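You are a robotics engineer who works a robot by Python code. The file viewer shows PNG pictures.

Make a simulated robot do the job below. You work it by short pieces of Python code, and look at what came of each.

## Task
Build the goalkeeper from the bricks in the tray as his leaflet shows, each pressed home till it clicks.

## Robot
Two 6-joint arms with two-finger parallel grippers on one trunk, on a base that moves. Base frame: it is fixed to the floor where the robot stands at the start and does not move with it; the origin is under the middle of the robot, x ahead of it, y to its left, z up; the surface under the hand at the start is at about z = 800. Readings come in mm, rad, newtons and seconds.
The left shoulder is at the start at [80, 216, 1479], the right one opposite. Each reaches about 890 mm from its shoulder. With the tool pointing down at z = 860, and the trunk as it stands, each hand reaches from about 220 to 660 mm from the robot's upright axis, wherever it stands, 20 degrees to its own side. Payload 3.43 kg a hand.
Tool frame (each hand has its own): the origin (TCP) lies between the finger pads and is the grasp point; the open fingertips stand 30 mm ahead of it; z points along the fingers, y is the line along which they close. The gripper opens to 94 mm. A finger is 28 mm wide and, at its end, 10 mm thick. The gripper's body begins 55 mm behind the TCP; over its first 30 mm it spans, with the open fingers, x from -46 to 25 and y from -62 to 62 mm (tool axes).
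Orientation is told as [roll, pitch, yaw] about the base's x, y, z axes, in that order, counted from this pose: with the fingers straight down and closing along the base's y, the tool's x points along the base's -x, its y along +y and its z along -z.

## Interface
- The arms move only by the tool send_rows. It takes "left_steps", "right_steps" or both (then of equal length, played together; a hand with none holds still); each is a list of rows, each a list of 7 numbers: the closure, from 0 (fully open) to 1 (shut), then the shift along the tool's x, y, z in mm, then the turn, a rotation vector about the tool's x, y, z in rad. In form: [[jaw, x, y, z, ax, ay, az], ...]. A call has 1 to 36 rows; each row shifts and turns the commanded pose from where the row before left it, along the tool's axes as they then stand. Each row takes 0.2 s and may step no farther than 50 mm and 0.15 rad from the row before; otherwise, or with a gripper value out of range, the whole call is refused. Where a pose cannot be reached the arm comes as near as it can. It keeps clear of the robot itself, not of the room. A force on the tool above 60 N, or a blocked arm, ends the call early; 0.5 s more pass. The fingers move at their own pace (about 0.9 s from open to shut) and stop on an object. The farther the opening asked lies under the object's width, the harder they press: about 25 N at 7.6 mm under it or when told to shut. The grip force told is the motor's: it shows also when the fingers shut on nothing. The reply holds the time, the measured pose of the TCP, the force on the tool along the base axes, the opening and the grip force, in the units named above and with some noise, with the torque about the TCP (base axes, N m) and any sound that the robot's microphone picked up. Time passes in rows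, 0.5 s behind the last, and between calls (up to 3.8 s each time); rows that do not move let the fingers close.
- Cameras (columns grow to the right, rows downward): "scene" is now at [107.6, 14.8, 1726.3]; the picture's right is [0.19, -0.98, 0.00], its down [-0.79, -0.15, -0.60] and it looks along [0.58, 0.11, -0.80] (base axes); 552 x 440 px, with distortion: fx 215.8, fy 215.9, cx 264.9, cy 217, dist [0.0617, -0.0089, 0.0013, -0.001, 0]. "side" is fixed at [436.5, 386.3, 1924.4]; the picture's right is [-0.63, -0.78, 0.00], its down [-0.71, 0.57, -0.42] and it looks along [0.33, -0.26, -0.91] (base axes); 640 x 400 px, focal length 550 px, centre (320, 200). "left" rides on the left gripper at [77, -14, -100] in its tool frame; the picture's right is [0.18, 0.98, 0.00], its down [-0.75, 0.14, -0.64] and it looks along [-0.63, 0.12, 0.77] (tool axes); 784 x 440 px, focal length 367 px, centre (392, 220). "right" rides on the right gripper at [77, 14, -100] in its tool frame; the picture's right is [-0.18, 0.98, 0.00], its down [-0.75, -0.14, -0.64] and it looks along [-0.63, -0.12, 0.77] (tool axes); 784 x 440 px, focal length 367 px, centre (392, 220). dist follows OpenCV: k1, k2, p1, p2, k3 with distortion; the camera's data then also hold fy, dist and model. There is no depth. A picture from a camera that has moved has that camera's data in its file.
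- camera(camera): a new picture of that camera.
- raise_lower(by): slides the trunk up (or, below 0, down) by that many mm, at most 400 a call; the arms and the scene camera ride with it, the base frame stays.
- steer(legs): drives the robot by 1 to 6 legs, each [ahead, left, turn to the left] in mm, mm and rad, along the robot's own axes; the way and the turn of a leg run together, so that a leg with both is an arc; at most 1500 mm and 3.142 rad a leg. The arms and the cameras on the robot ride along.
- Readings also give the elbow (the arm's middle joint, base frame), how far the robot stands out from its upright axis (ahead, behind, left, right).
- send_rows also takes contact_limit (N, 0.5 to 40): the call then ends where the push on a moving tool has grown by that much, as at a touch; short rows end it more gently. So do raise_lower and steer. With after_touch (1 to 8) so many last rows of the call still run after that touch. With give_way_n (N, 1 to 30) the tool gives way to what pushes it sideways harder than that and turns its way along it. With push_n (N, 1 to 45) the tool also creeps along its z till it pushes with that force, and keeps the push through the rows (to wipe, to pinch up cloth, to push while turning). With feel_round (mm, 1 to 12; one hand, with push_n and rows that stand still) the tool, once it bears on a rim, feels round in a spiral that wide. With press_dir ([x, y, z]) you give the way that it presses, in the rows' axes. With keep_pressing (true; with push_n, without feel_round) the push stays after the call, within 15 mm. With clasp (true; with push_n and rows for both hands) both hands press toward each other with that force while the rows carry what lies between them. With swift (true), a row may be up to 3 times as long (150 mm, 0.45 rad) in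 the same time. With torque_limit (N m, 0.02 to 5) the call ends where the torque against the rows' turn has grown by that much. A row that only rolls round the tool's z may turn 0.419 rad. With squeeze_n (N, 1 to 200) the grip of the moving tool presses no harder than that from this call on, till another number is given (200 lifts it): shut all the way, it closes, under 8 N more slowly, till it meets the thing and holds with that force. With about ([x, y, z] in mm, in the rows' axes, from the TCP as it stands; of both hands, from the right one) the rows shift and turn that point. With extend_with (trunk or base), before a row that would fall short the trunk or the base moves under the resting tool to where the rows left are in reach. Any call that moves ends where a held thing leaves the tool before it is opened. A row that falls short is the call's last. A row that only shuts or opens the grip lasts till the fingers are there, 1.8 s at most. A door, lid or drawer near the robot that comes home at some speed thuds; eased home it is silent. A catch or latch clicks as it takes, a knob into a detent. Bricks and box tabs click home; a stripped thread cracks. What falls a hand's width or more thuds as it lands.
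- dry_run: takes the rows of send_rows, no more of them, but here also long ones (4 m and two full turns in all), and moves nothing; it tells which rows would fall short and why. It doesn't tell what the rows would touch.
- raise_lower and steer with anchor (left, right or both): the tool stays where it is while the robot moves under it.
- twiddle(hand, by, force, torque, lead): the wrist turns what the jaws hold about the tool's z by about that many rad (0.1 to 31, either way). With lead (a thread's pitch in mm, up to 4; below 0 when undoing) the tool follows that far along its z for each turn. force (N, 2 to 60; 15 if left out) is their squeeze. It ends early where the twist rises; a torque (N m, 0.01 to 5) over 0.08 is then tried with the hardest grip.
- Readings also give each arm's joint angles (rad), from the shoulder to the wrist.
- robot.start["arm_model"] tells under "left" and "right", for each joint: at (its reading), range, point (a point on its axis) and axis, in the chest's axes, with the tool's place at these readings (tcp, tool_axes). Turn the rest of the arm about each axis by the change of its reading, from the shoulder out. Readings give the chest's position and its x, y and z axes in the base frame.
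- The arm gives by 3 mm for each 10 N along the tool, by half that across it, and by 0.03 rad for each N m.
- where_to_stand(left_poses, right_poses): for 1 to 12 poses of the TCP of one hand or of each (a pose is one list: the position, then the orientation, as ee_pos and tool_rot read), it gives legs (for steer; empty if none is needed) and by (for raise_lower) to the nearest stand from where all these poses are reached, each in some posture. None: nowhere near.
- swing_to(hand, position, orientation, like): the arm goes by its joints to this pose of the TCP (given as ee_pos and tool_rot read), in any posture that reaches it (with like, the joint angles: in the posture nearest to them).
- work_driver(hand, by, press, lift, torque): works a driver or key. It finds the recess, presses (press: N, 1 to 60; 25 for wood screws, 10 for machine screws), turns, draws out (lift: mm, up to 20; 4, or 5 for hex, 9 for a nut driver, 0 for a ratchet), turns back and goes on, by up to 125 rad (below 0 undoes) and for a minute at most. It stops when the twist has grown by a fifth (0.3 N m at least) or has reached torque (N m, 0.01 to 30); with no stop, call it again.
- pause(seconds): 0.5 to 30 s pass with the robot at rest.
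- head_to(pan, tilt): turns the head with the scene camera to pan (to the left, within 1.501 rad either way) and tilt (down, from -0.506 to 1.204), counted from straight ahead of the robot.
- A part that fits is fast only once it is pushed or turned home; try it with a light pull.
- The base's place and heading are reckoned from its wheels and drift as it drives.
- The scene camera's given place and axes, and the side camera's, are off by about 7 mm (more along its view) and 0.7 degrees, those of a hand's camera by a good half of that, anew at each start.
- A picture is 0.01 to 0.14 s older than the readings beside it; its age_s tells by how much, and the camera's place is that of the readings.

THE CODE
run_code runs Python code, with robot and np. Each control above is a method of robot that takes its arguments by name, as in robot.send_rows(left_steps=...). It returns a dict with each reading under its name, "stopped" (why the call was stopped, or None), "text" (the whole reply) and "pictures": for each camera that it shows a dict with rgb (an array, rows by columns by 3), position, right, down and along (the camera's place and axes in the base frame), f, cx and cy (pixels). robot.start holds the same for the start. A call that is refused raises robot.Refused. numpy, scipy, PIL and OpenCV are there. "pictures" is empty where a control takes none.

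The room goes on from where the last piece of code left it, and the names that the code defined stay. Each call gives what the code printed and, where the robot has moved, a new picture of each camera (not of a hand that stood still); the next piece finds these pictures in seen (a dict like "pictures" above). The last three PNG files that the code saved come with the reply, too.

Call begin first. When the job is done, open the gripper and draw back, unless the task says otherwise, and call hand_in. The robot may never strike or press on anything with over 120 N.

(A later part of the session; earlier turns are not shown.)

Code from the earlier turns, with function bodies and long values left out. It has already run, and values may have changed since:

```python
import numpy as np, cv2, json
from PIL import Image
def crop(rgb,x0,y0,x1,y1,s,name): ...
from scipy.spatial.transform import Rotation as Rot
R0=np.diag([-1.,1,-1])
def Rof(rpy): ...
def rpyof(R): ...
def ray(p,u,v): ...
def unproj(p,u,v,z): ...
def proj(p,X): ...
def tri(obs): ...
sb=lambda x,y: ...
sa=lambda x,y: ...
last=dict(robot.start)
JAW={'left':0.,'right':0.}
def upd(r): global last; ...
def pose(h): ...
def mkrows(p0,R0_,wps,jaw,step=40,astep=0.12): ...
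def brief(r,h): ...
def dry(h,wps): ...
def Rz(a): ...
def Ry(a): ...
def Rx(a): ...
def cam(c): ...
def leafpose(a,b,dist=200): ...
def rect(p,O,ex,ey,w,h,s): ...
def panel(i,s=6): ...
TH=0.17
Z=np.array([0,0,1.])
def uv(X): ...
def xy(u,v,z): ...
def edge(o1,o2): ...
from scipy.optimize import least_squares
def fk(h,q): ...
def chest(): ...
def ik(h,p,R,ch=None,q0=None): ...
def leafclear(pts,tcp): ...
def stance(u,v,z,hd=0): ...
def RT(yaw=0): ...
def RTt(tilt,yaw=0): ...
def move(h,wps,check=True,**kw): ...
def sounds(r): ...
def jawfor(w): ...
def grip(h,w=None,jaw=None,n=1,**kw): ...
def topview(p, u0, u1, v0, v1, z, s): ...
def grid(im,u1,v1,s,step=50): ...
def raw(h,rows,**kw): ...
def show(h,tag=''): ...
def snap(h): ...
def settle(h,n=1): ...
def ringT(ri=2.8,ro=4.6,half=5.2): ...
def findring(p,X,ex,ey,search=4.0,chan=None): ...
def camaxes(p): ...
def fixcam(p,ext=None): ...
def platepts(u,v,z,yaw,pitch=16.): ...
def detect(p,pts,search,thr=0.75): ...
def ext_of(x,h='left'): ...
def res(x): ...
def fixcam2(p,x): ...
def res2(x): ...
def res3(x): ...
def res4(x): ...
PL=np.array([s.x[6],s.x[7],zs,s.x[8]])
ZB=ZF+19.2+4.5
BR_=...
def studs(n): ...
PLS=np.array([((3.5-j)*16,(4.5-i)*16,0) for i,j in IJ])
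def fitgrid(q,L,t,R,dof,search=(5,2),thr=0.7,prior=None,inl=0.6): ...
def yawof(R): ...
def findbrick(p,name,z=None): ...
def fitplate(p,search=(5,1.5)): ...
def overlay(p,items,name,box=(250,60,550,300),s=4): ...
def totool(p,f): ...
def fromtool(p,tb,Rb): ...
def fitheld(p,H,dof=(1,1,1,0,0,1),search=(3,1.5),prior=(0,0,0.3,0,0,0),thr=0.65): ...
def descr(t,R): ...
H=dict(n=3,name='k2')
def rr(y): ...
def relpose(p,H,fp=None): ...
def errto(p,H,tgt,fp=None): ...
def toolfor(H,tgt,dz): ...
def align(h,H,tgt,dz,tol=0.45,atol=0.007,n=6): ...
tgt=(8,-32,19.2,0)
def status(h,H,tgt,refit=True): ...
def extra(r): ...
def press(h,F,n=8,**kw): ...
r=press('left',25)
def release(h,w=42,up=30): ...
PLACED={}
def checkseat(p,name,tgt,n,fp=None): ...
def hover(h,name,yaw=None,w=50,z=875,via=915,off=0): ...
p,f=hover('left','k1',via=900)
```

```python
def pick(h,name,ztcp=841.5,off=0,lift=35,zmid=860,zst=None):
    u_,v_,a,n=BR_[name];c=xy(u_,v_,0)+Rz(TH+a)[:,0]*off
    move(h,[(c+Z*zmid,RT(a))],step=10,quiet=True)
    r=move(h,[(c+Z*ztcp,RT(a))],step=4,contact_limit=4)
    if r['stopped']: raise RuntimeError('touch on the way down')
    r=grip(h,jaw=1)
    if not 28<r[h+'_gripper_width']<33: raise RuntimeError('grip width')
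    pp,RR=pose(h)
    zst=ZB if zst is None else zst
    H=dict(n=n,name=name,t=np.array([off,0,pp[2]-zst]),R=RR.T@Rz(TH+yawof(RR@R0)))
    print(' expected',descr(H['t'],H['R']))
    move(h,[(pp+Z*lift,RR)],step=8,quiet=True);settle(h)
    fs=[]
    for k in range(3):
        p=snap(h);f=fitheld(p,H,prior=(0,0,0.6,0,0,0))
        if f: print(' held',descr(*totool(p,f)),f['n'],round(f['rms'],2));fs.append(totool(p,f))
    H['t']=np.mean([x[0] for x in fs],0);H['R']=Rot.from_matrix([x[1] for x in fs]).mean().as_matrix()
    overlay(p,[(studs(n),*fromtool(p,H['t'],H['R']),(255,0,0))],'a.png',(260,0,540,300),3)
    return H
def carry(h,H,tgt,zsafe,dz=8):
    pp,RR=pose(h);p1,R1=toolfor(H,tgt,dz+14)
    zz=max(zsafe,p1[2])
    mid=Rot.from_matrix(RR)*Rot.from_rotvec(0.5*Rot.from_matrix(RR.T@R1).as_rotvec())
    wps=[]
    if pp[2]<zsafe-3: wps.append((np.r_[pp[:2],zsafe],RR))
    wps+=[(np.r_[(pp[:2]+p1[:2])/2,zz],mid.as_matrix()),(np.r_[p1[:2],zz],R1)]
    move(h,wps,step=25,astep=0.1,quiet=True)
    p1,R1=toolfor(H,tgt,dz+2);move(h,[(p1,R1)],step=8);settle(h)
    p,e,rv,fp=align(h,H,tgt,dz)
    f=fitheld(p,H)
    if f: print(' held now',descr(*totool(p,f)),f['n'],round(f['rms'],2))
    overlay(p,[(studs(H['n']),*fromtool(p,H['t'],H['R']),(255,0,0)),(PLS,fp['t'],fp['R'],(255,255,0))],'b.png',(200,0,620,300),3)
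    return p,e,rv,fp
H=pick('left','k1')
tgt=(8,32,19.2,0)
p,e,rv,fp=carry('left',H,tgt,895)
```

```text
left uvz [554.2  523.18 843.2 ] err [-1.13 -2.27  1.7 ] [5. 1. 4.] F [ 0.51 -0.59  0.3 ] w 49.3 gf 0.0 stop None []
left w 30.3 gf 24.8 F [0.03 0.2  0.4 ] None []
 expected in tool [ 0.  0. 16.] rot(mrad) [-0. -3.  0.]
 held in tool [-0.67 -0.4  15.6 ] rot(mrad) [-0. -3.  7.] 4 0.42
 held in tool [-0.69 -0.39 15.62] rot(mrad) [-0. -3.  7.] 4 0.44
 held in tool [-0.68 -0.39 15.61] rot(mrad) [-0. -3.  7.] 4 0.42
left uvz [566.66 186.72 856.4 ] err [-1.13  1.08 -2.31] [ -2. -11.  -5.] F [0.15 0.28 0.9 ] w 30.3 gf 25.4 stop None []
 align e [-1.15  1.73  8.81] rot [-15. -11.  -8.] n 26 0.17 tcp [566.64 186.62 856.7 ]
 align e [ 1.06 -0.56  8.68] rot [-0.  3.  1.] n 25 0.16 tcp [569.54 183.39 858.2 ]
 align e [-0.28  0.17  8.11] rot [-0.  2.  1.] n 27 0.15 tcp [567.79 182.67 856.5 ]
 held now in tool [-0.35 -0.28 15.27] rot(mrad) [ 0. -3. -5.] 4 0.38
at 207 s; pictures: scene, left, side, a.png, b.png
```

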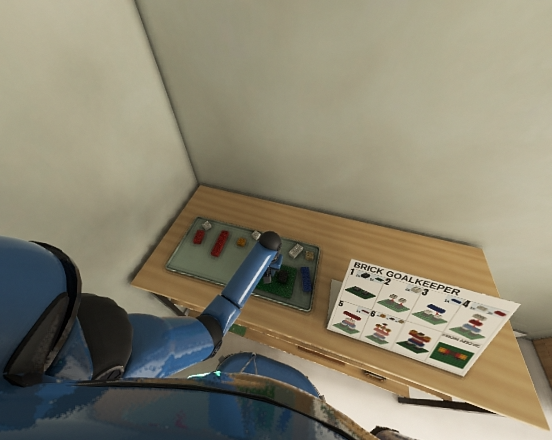

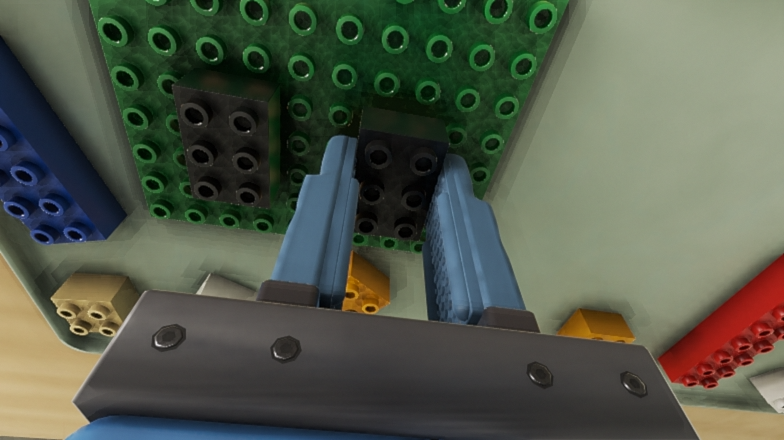

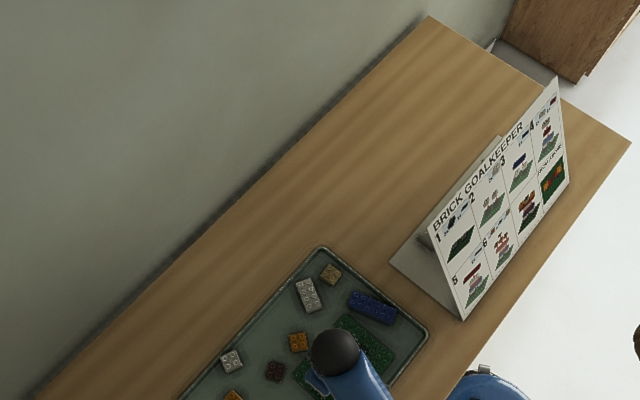

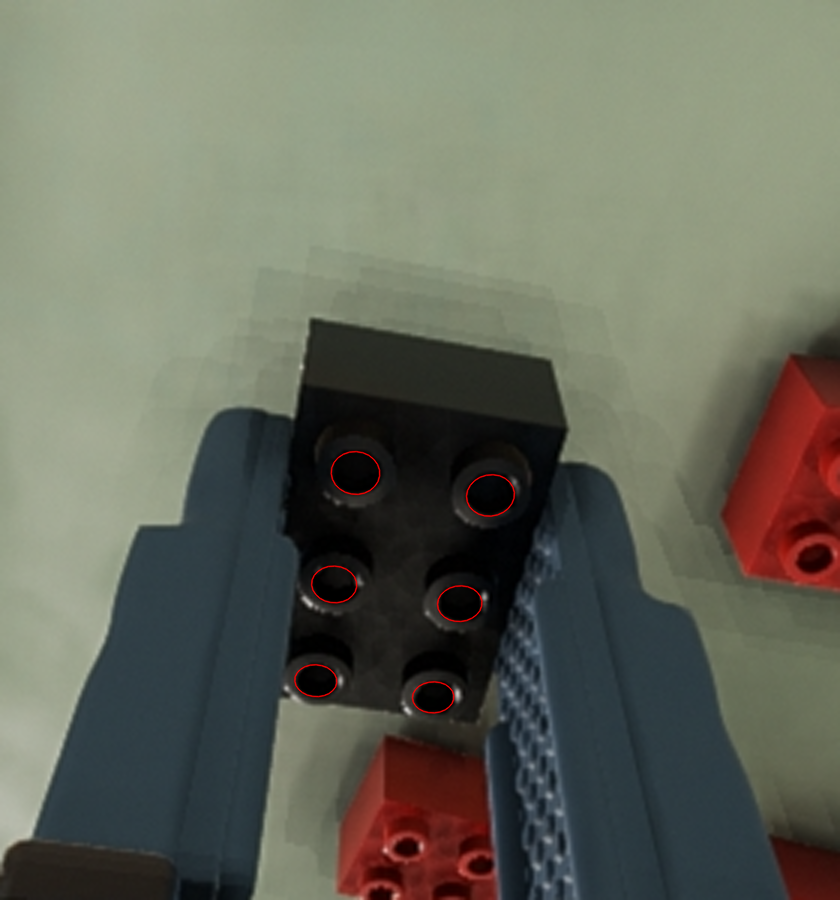

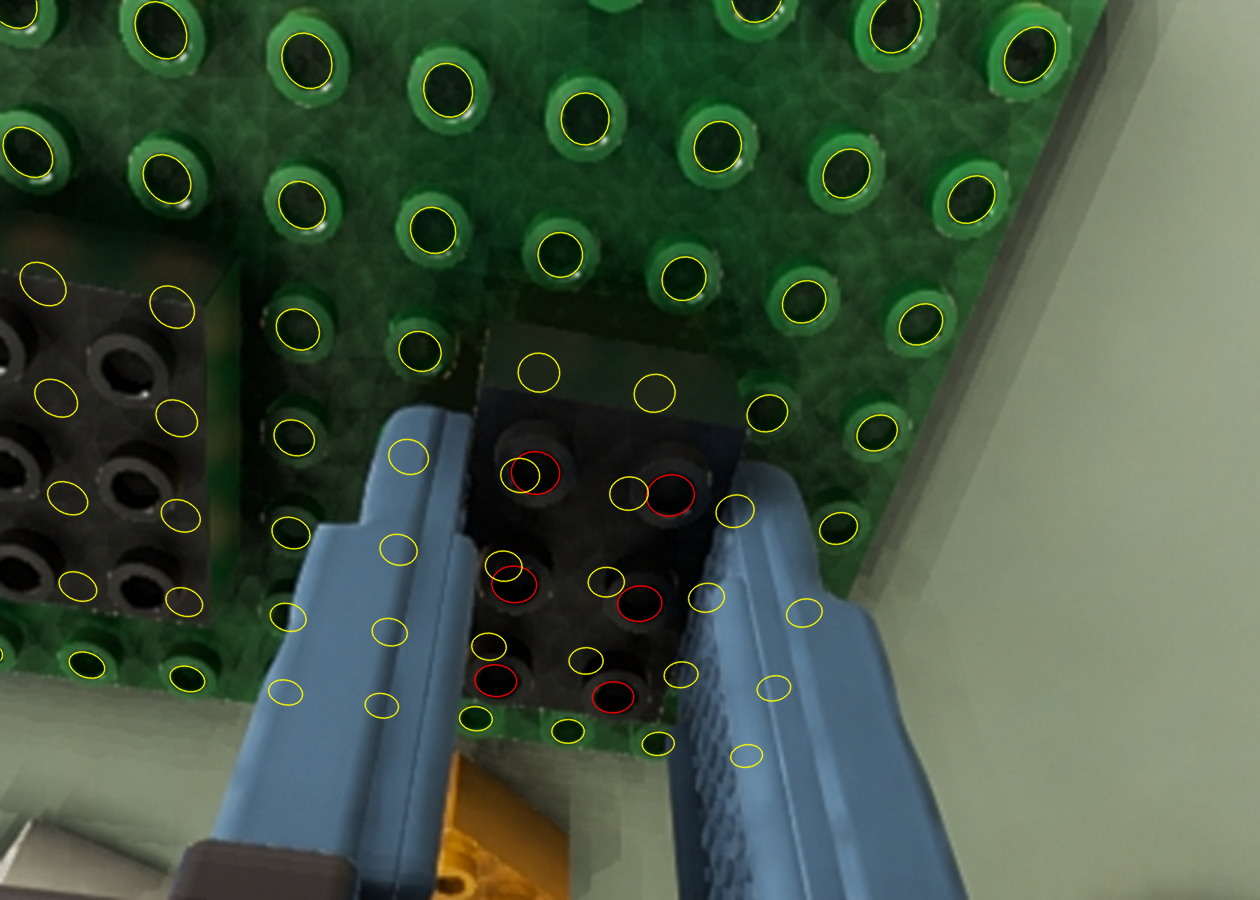

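```python
def seat(h,H,tgt,forces=(18,26),F0=8):
    pp,RR=pose(h)
    r=move(h,[(pp-Z*13,RR)],step=1,contact_limit=3.5)
    p,fp,e=status(h,H,tgt,False)
    if np.abs(e[:2]).max()>1.2: print('OFF');return False
    r=press(h,F0,n=6);clicked='heard' in r and 'click' in str(r['heard'])
    p,fp,e=status(h,H,tgt,False)
    if e[2]>2.5 and not clicked: print('NOT ENTERED');return False
    for F in forces:
        if clicked: break
        r=press(h,F,n=8);clicked='heard' in r and 'click' in str(r['heard'])
    p,fp,e=status(h,H,tgt)
    return clicked
def release(h,w=41,up=32):
    r=press(h,2,n=6)
    JAW[h]=jawfor(w);r=raw(h,[[JAW[h],0,0,0,0,0,0]]);print(' open',r[h+'_gripper_width'],uv(r[h+'_ee_pos']),uv(r[h+'_ft_force']),extra(r))
    pp,RR=pose(h);r=move(h,[(pp+Z*up,RR)],step=8);print(extra(r));settle(h)
ok=seat('left',H,tgt);print(ok)
if ok:
    release('left');PLACED['k1']=(tgt,3)
    p=snap('left')
    for k,(t_,n_) in PLACED.items(): checkseat(p,k,t_,n_)
```

```text
left uvz [567.38 183.86 851.9 ] err [-0.41  1.19  8.4 ] [0. 0. 0.] F [0.63 0.1  1.3 ] w 30.3 gf 25.7 stop stopped in row 8 (left hand): the force on the tool changed by as much as was asked; the c []
 status e [ 0.6  -0.14  2.68] rot [ -1.   2. -10.] plate [559.85 151.91 814.04] 0.0168 n 28
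press 8 [567.3  183.97 851.6 ] F [-0.85 -1.99  7.1 ] T [-0.05, 0.02, 0.0] w 30.3 []
 status e [ 0.57 -0.11  2.42] rot [ -2.   1. -10.] plate [559.85 151.94 814.03] 0.017 n 27
press 18 [569.24 184.05 849.2 ] F [-2.41  0.72 18.5 ] T [-0.07, 0.09, 0.02] w 30.3 ['heard: click']
 status e [ 0.57 -0.08 -0.58] rot [ -3.   0. -10.] plate [561.93 151.9  814.63] 0.018 n 28
  held in tool [-0.37 -0.27 15.25] rot(mrad) [ 0. -3. -5.] 5 0.37 -> e [ 0.26  0.05 -0.22]
True
press 2 [569.13 184.57 849.2 ] F [-1.41  0.65  3.8 ] T [-0.06, 0.06, -0.02] w 30.3 []
 open 40.3 [569.33 185.15 847.1 ] [-0.74 -0.18  0.  ] []
left uvz [569.06 183.57 879.5 ] err [-0.27 -1.58  0.4 ] [-1. -0.  0.] F [-0.28  0.76 -0.5 ] w 40.3 gf 0.0 stop None []
[]
 seat k2 [0.12 0.09 0.11] yaw 1 n 6 0.08 plate [561.7  151.87 814.54] 0.0181
 seat k1 [0.19 0.04 0.03] yaw 2 n 6 0.2 plate [561.7  151.87 814.54] 0.0181
at 217 s; pictures: scene, left, side
```

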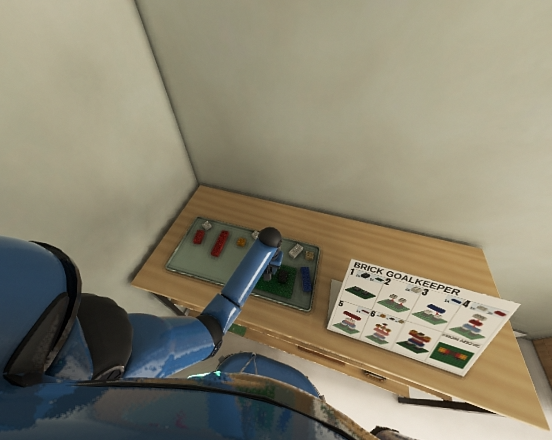

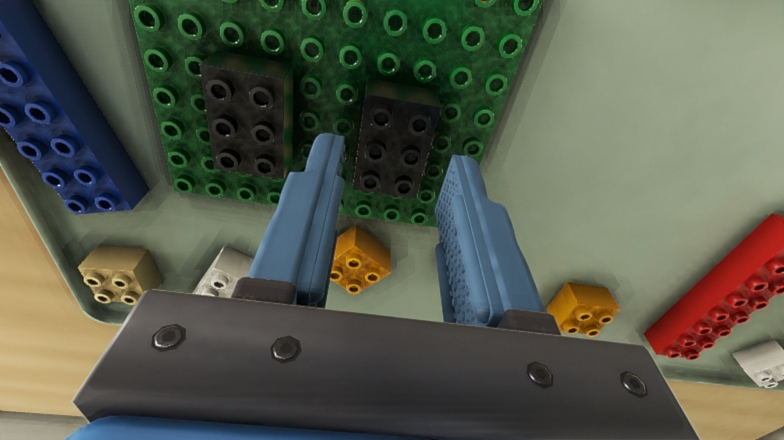

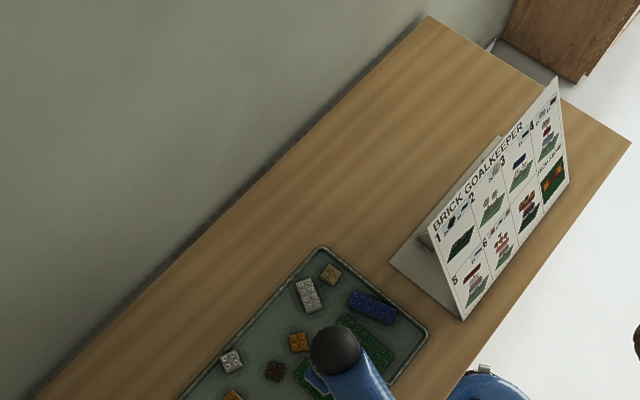

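```python
def updplate(p):
    fp=fitplate(p);PL[:2]=uv(fp['t'])[:2];PL[3]=yawof(fp['R']);return fp
updplate(p)
move('left',[(xy(540,260,885),RT()),(xy(471,300,860),RT())],step=25,jaw=jawfor(6))
r=move('left',[(xy(471,300,836),RT())],step=1.5,contact_limit=2.5)
print('rim top',pose('left')[0][2]-30)
move('left',[(xy(490,300,880),RT())],step=15)
r=upd(robot.raise_lower(by=-45,anchor='left'));print(r['stopped'],uv(r['chest position']))
p,f=hover('left','w1',w=42,via=885)
Image.fromarray(grid(topview(fixcam(p),690,780,240,340,813,8),780,340,8,10)).save('b.png')
```

```text
left uvz [470.86 300.67 861.4 ] err [-0.14  0.67  1.4 ] [7. 0. 6.] F [-0.39  0.07 -1.  ] w 5.1 gf 0.0 stop None []
left uvz [470.51 301.04 844.1 ] err [-0.49  1.04  8.1 ] [-2.  0. -2.] F [ 0.69 -0.12  1.3 ] w 5.1 gf 0.3 stop stopped in row 13 (left hand): the force on the tool changed by as much as was asked; the  []
rim top 814.1
left uvz [488.99 299.9  879.4 ] err [-1.01 -0.1  -0.6 ] [-3.  0. -2.] F [ 0.36 -0.26 -0.3 ] w 5.1 gf 0.0 stop None []
None [ 101.3    74.13 1372.8 ]
left uvz [733.4  292.74 874.5 ] err [ 0.96  0.32 -0.5 ] [1. 4. 2.] F [-0.32 -0.66  0.2 ] w 42.2 gf 0.0 stop None []
w1 [732.03 291.52 827.27] -0.381 n 4 rms 0.1
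at 228 s; pictures: scene, right, left, side, a.png, b.png
```

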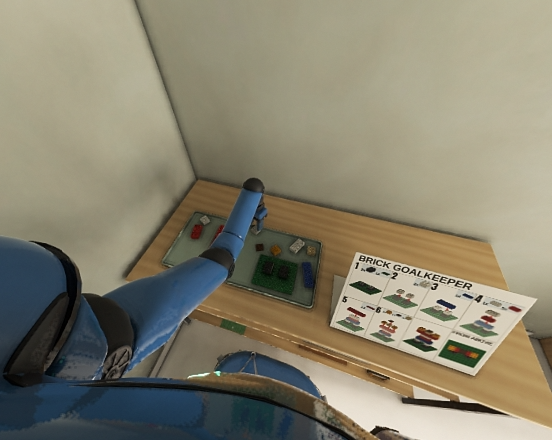

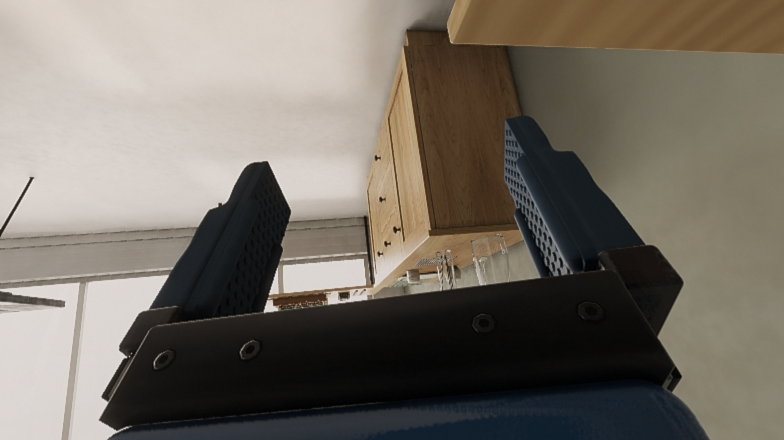

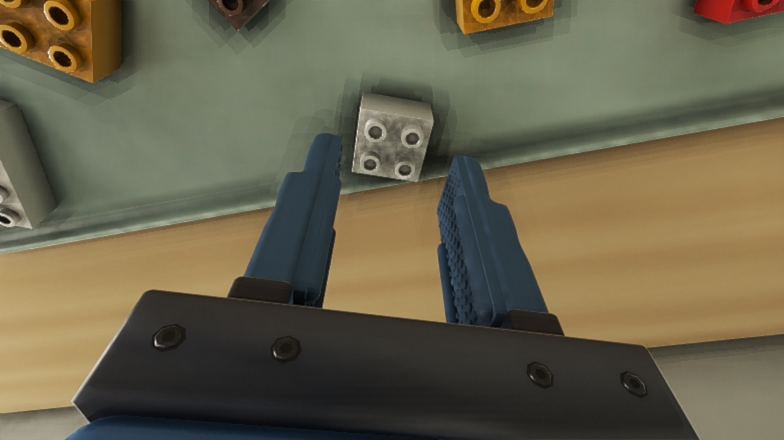

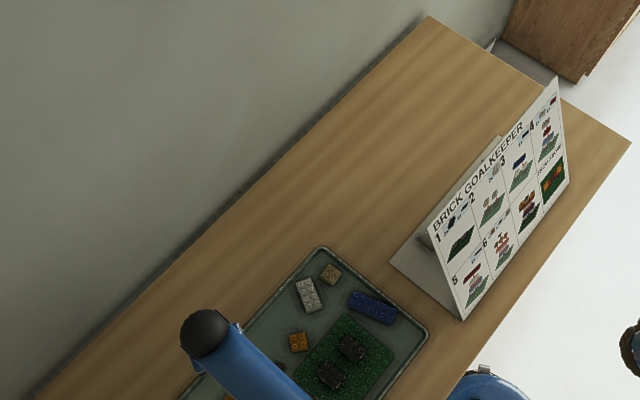

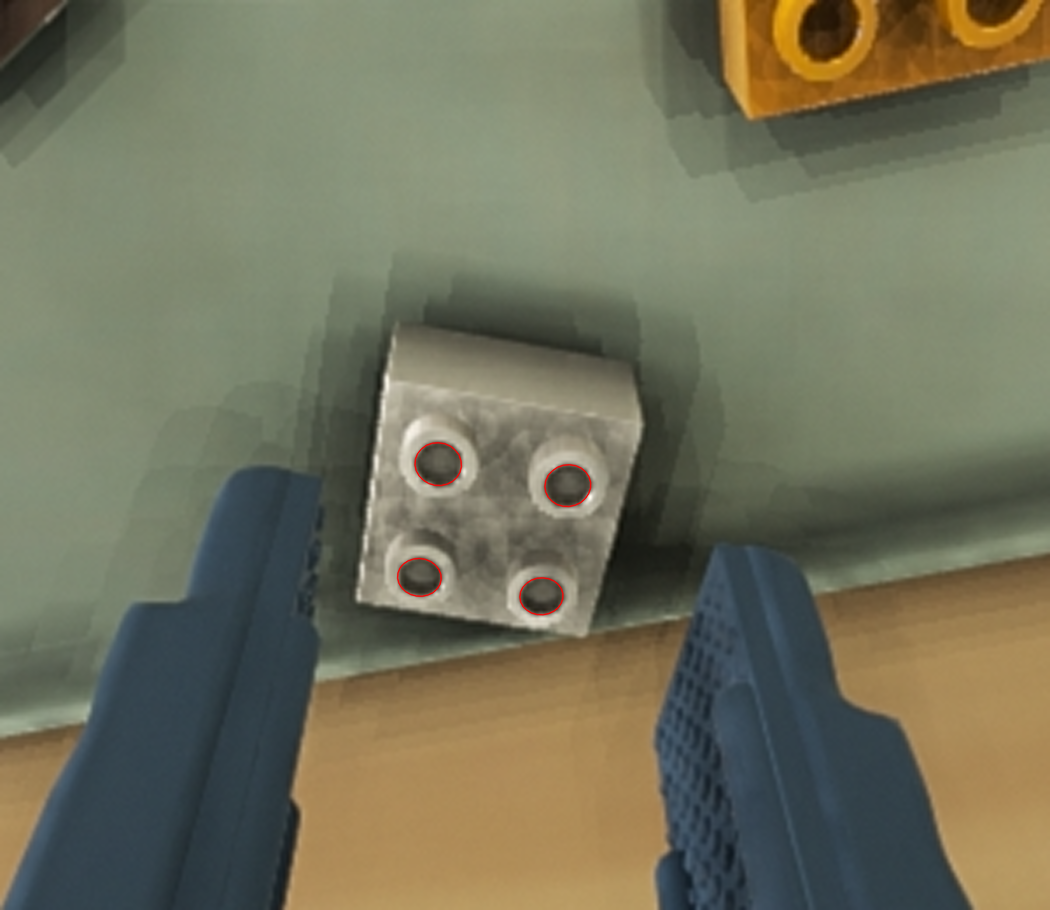

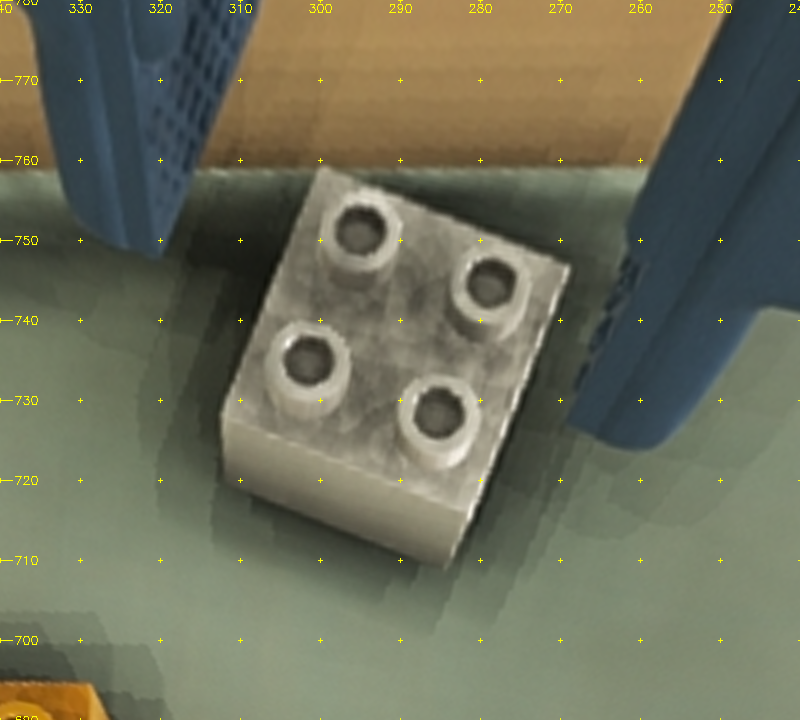

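```python
H=pick('left','w1',ztcp=842.5,off=-6)
tgt=(16,-32,38.4,0)
r=upd(robot.raise_lower(by=40));print(r['stopped'],uv(r['chest position']),uv(r['left_ee_pos']))
p,e,rv,fp=carry('left',H,tgt,905)
```

```text
left uvz [726.19 294.49 841.9 ] err [-0.27  0.73 -0.6 ] [ 1. -3.  2.] F [-0.36  0.26  0.2 ] w 42.2 gf 0.1 stop None []
left w 30.7 gf 25.6 F [-0.59  0.1  -0.3 ] None []
 expected in tool [-6.   0.  14.6] rot(mrad) [2. 2. 0.]
 held in tool [-6.55 -0.49 14.96] rot(mrad) [2. 2. 0.] 2 0.36
 held in tool [-6.56 -0.49 14.96] rot(mrad) [2. 2. 1.] 2 0.36
 held in tool [-6.55 -0.49 14.96] rot(mrad) [2. 2. 0.] 2 0.36
None [ 102.63   74.21 1410.9 ] [727.31 295.11 915.6 ]
left uvz [570.55 120.71 876.5 ] err [-1.13  0.21 -0.75] [-4.  2. -1.] F [ 0.07  0.39 -0.2 ] w 30.7 gf 24.2 stop None []
 align e [-0.47 -0.3  10.88] rot [-12.   0.  -0.] n 30 0.13 tcp [570.48 120.93 876.6 ]
 align e [-0.36 -0.7   7.64] rot [-3.  3. -1.] n 30 0.13 tcp [570.56 120.2  874.9 ]
 align e [0.46 0.76 8.43] rot [-3.  3. -0.] n 29 0.14 tcp [571.54 121.15 876.6 ]
 align e [-0.37  0.19  8.25] rot [-3.  3. -1.] n 30 0.14 tcp [570.99 120.33 874.8 ]
 held now in tool [-7.43 -0.22 15.98] rot(mrad) [2. 2. 4.] 2 0.26
at 240 s; pictures: scene, right, left, side, a.png, b.png
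```

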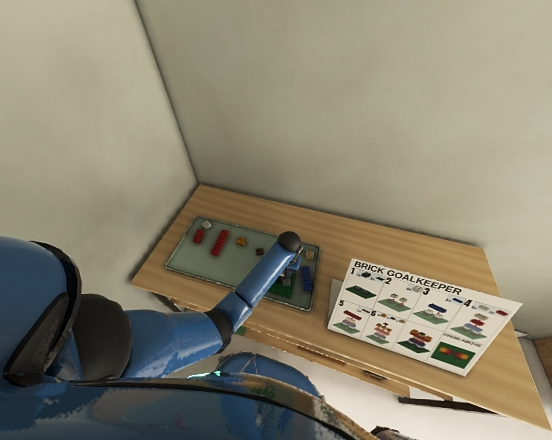

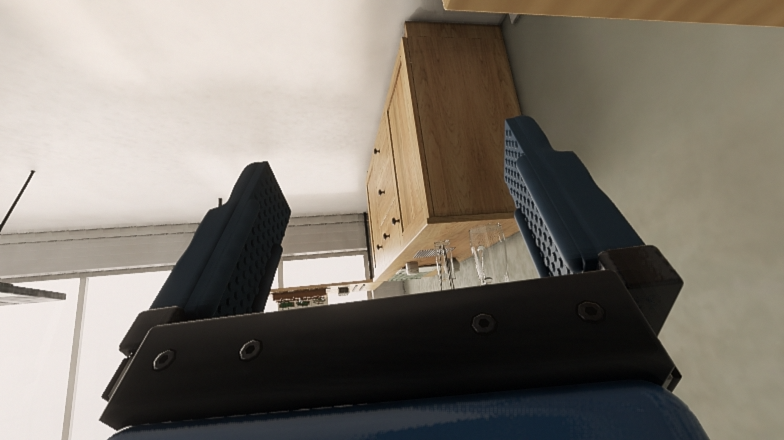

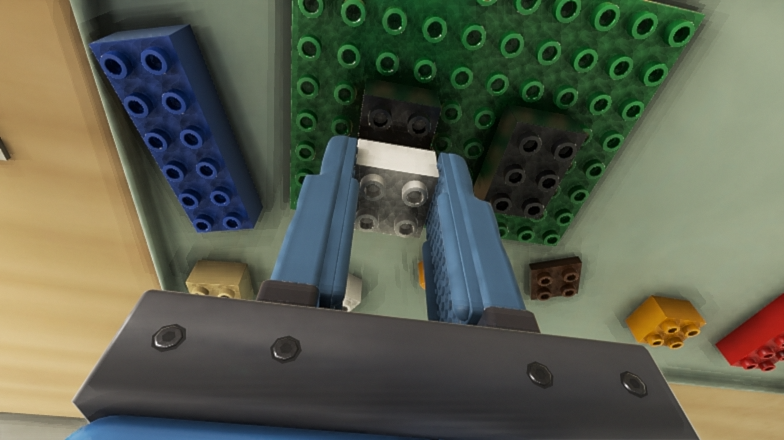

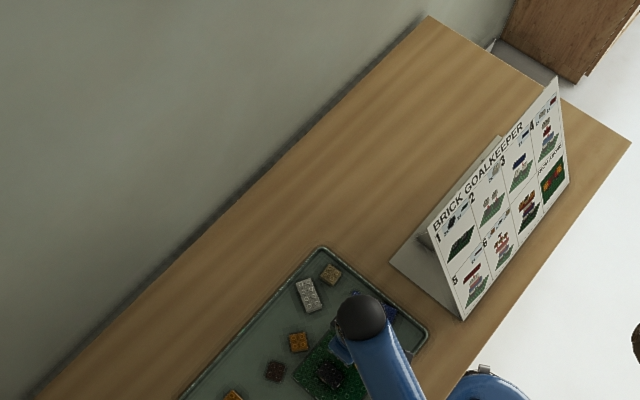

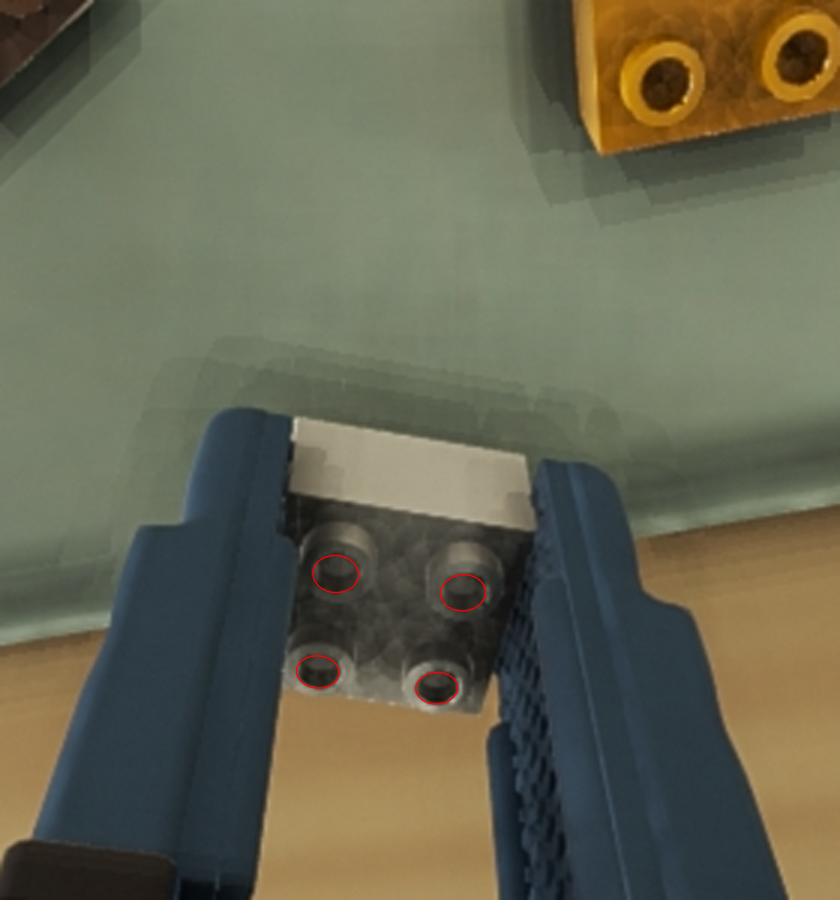

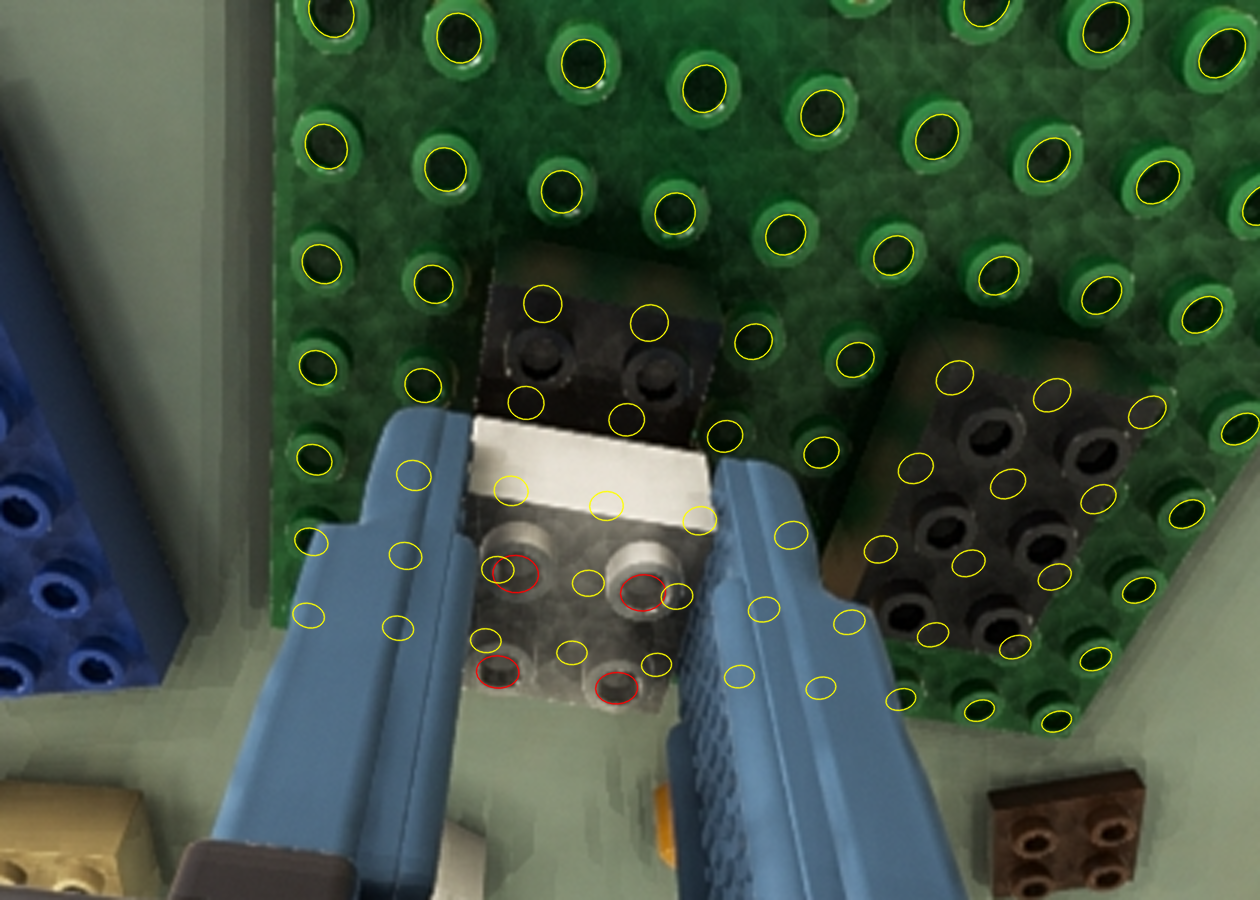

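```python
def cornerfit(p,H,cs,which,hb=19.2,zw=0.5):
    q=fixcam(p);t,R=fromtool(p,H['t'],H['R']);a=H['n']*8-0.2;b=15.8
    C_=np.array([(sx*a,sy*b,-4.5-(hb if lo else 0)) for sx,sy,lo in which])
    def rr(y):
        R2=R@Rot.from_rotvec(y[3:6]).as_matrix();t2=t+R@y[:3]
        return np.r_[(proj(q,C_@R2.T+t2)-cs).ravel(),y[3:5]*60,y[2]*zw]
    s=least_squares(rr,np.zeros(6),x_scale=[1,1,1,.01,.01,.01]);y=s.x
    tb,Rb=totool(p,dict(t=t+R@y[:3],R=R@Rot.from_rotvec(y[3:]).as_matrix()));print('corner fit',descr(tb,Rb),s.fun);return tb,Rb
cs=(np.array([(296,417),(526,455),(290,493),(533,533),(477,712)])+0.5)/3-0.5+[260,0]
for zw in (0.1,5): tb,Rb=cornerfit(p,H,cs,[(-1,-1,1),(-1,1,1),(-1,-1,0),(-1,1,0),(1,1,0)],zw=zw)
crop(p['rgb'],330,120,470,250,8,'a.png')
```

```text
corner fit in tool [-8.24  0.13 17.45] rot(mrad) [-0. 11.  6.] [ 0.73  0.18 -1.17  0.31 -0.71 -0.3   1.01 -0.19  0.12  0.05  0.13  0.53 -0.25]
corner fit in tool [-6.8  -0.17 15.03] rot(mrad) [ 5. 10. 10.] [-0.12 -0.38 -0.67  0.04 -1.44 -0.36  1.93  0.03  0.32  1.26 -0.2   0.5  -0.38]
at 240 s; pictures: a.png
```

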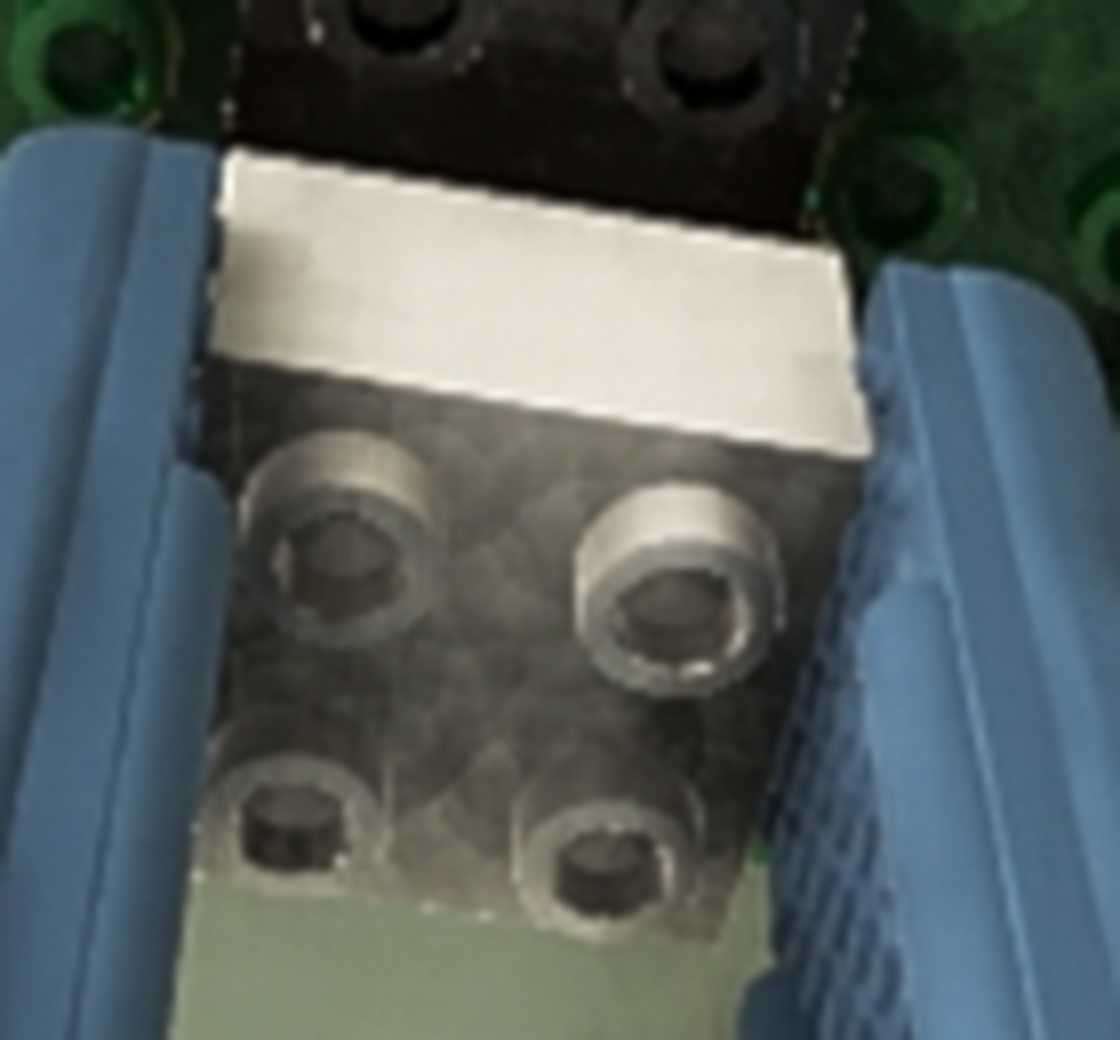

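```python
H['t']=np.array([-6.75,-0.3,15.1]);H['R']=Rz(0.003)@H['R']
p,e,rv,fp=align('left',H,tgt,8,tol=0.5)
ok=seat('left',H,tgt,forces=(14,20,26),F0=7);print(ok)
def finish(h,name,tgt,n,**kw):
    release(h,**kw);PLACED[name]=(tgt,n)
    p=snap(h);fp=updplate(p);checkseat(p,name,tgt,n,fp);return p
if ok: p=finish('left','w1',tgt,2)
```

```text
align e [-0.18  0.38  8.11] rot [-3.  3. -4.] n 30 0.14 tcp [570.99 120.33 874.8 ]
left uvz [571.38 120.27 870.3 ] err [ 0.39 -0.07  8.5 ] [0. 0. 0.] F [ 0.71 -0.02  1.1 ] w 30.2 gf 24.6 stop stopped in row 8 (left hand): the force on the tool changed by as much as was asked; the c []
 status e [ 0.75 -0.09  2.8 ] rot [-2.  4. -3.] plate [560.8  152.29 814.22] 0.0171 n 31
press 7 [571.09 120.32 870.  ] F [ 0.36 -0.26  6.6 ] T [0.0, -0.08, -0.01] w 30.2 []
 status e [ 0.6  -0.05  2.61] rot [-4. -2. -3.] plate [560.83 152.29 814.14] 0.0152 n 30
NOT ENTERED
False
at 244 s; pictures: scene, left, side
```

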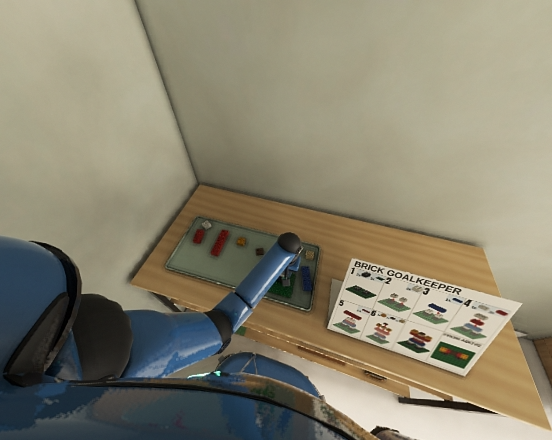

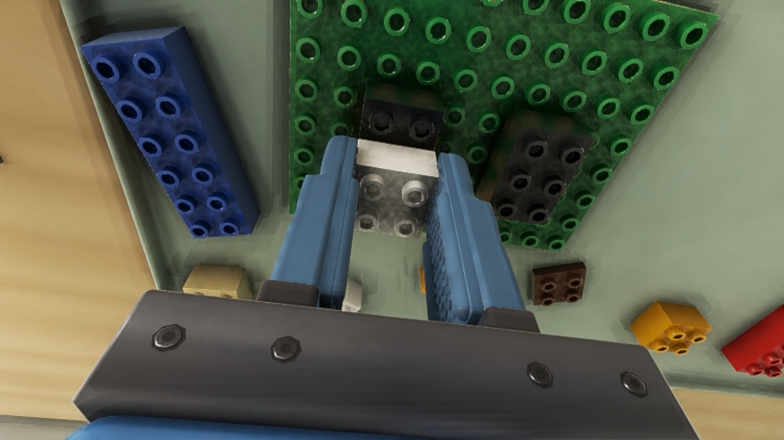

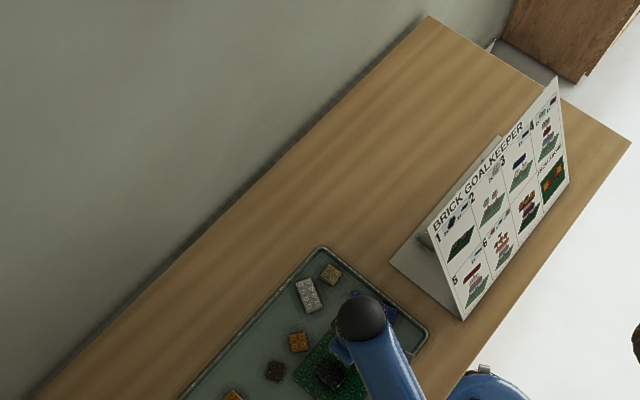

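```python
def heard(r): return 'heard' in r and 'click' in str(r['heard'])
def presshome(h,H,tgt,forces):
    for F in forces:
        r=press(h,F,n=8);p,fp,e=status(h,H,tgt,False)
        if heard(r): return True
        if np.abs(e[:2]).max()>1.5: return False
    return False
def seat(h,H,tgt,forces=(18,26),F0=7):
    pp,RR=pose(h)
    r=move(h,[(pp-Z*13,RR)],step=1,contact_limit=3.5)
    p,fp,e=status(h,H,tgt,False)
    if np.abs(e[:2]).max()>1.2: print('OFF');return False
    r=press(h,F0,n=6)
    p,fp,e=status(h,H,tgt,False)
    if heard(r): return True
    if e[2]>3.4: print('NOT ENTERED');return False
    return presshome(h,H,tgt,forces)
ok=presshome('left',H,tgt,(11,14,18,24));print(ok)
if ok: p=finish('left','w1',tgt,2)
```

```text
press 11 [570.92 120.55 866.9 ] F [-0.08  0.12  9.3 ] T [-0.05, 0.01, -0.03] w 30.2 ['heard: click']
 status e [ 0.68 -0.02 -0.4 ] rot [-6.  1. -3.] plate [560.56 152.42 814.02] 0.0153 n 29
True
press 2 [570.83 120.56 867.  ] F [-1.74  0.5   3.6 ] T [-0.06, -0.05, -0.02] w 30.2 []
 open 40.5 [570.91 120.45 866.7 ] [-0.23 -0.77 -0.7 ] []
left uvz [570.62 119.38 899.4 ] err [-0.28 -1.07  0.7 ] [ 0. -2. -0.] F [ 0.2  -0.03  0.3 ] w 40.5 gf 0.0 stop None []
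[]
 seat w1 [-0.09 -0.21  0.26] yaw 2 n 4 0.07 plate [560.88 152.24 815.12] 0.0164
at 249 s; pictures: scene, left, side
```

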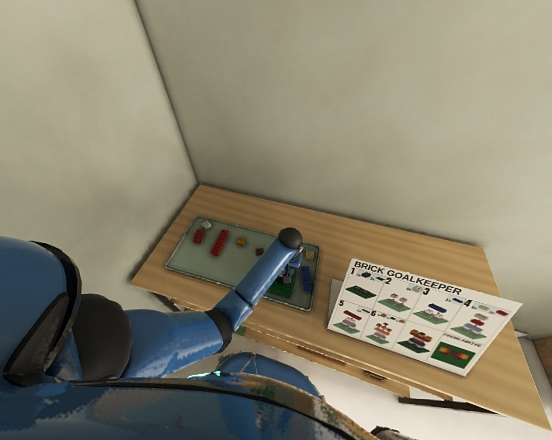

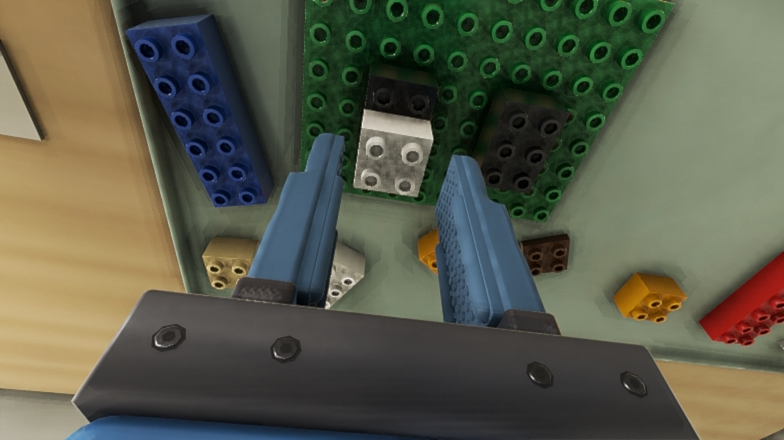

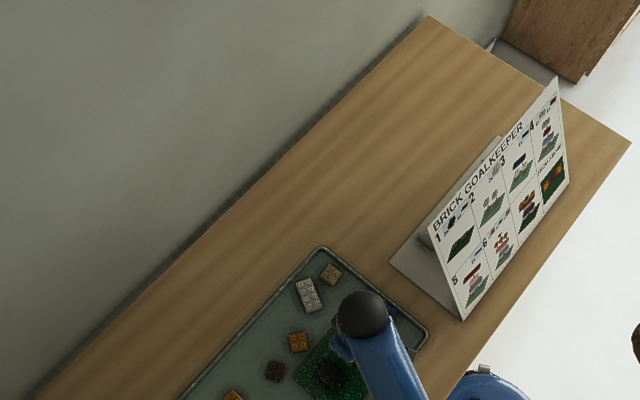

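```python
def trunk(z,anchor='left'):
    d=z-last['chest position'][2]
    r=upd(robot.raise_lower(by=float(d),anchor=anchor) if anchor else robot.raise_lower(by=float(d)));print('trunk',r['stopped'],uv(r['chest position']),uv(r['left_ee_pos']))
def pick(h,name,ztcp=841.5,off=0,lift=35,zmid=860,zst=None):
    u_,v_,a,n=BR_[name];c=xy(u_,v_,0)+Rz(TH+a)[:,0]*off
    move(h,[(c+Z*zmid,RT(a))],step=10,quiet=True)
    r=move(h,[(c+Z*ztcp,RT(a))],step=4,contact_limit=4)
    if r['stopped']: raise RuntimeError('touch on the way down')
    p=snap(h);f=findbrick(p,name);t0,R0_=totool(p,f);print(' before closing',descr(t0,R0_))
    r=grip(h,jaw=1)
    if not 28<r[h+'_gripper_width']<33: raise RuntimeError('grip width')
    pp,RR=pose(h)
    zst=ZB if zst is None else zst
    H=dict(n=n,name=name,t=np.array([t0[0],-0.35,t0[2]]),R=RR.T@Rz(TH+yawof(RR@R0)))
    print(' expected',descr(H['t'],H['R']),'z by reading',round(pp[2]-zst,1))
    move(h,[(pp+Z*lift,RR)],step=8,quiet=True);settle(h)
    p=snap(h);f=fitheld(p,H,prior=(0,0,1.0,0,0,0),thr=0.55)
    if f:
        print(' held',descr(*totool(p,f)),f['n'],round(f['rms'],2))
        if f['n']>=3: H['t'],H['R']=totool(p,f)
    overlay(p,[(studs(n),*fromtool(p,H['t'],H['R']),(255,0,0))],'a.png',(260,0,540,300),3)
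    return H
move('left',[(xy(600,200,910),RT())],step=25)
trunk(1368)
p,f=hover('left','w2',w=42,via=905)
H=pick('left','w2')
tgt=(16,32,38.4,0)
p,e,rv,fp=carry('left',H,tgt,905)
```

```text
left uvz [600.34 202.05 908.6 ] err [ 0.34  2.05 -1.4 ] [ 1.  2. -1.] F [ 0.05 -0.31  0.  ] w 40.5 gf 0.2 stop None []
trunk None [ 100.93   74.9  1371.3 ] [599.91 201.31 908.9 ]
left uvz [715.68 538.28 874.7 ] err [ 1.17  1.13 -0.3 ] [-7.  3. -1.] F [-0.39  0.07  0.  ] w 41.4 gf 0.1 stop None []
w2 [715.32 537.52 827.41] -0.529 n 4 rms 0.09
left uvz [715.28 536.52 842.4 ] err [-0.04 -1.    0.9 ] [ 5. -1.  2.] F [ 0.18 -0.13 -0.2 ] w 41.4 gf 0.0 stop None []
w2 [715.06 535.72 827.26] -0.537 n 4 rms 0.19
 before closing in tool [-0.24 -0.88 15.14] rot(mrad) [ 5. -2. 10.]
left w 30.5 gf 25.3 F [-0.59  0.1  -0.2 ] None []
 expected in tool [-0.24 -0.35 15.14] rot(mrad) [-0.  5. -0.] z by reading 15.1
left uvz [575.14 182.93 876.6 ] err [-0.89 -1.91 -0.83] [-3. -9. -2.] F [ 0.38 -0.17 -0.3 ] w 30.5 gf 25.0 stop None []
 align e [-0.48 -1.07  8.82] rot [-14.  -8.  -1.] n 16 0.16 tcp [575.34 182.9  876.1 ]
 align e [0.19 0.3  8.5 ] rot [-1.  3. -2.] n 16 0.18 tcp [576.17 184.79 877.  ]
at 267 s; pictures: scene, right, left, side, a.png, b.png
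```

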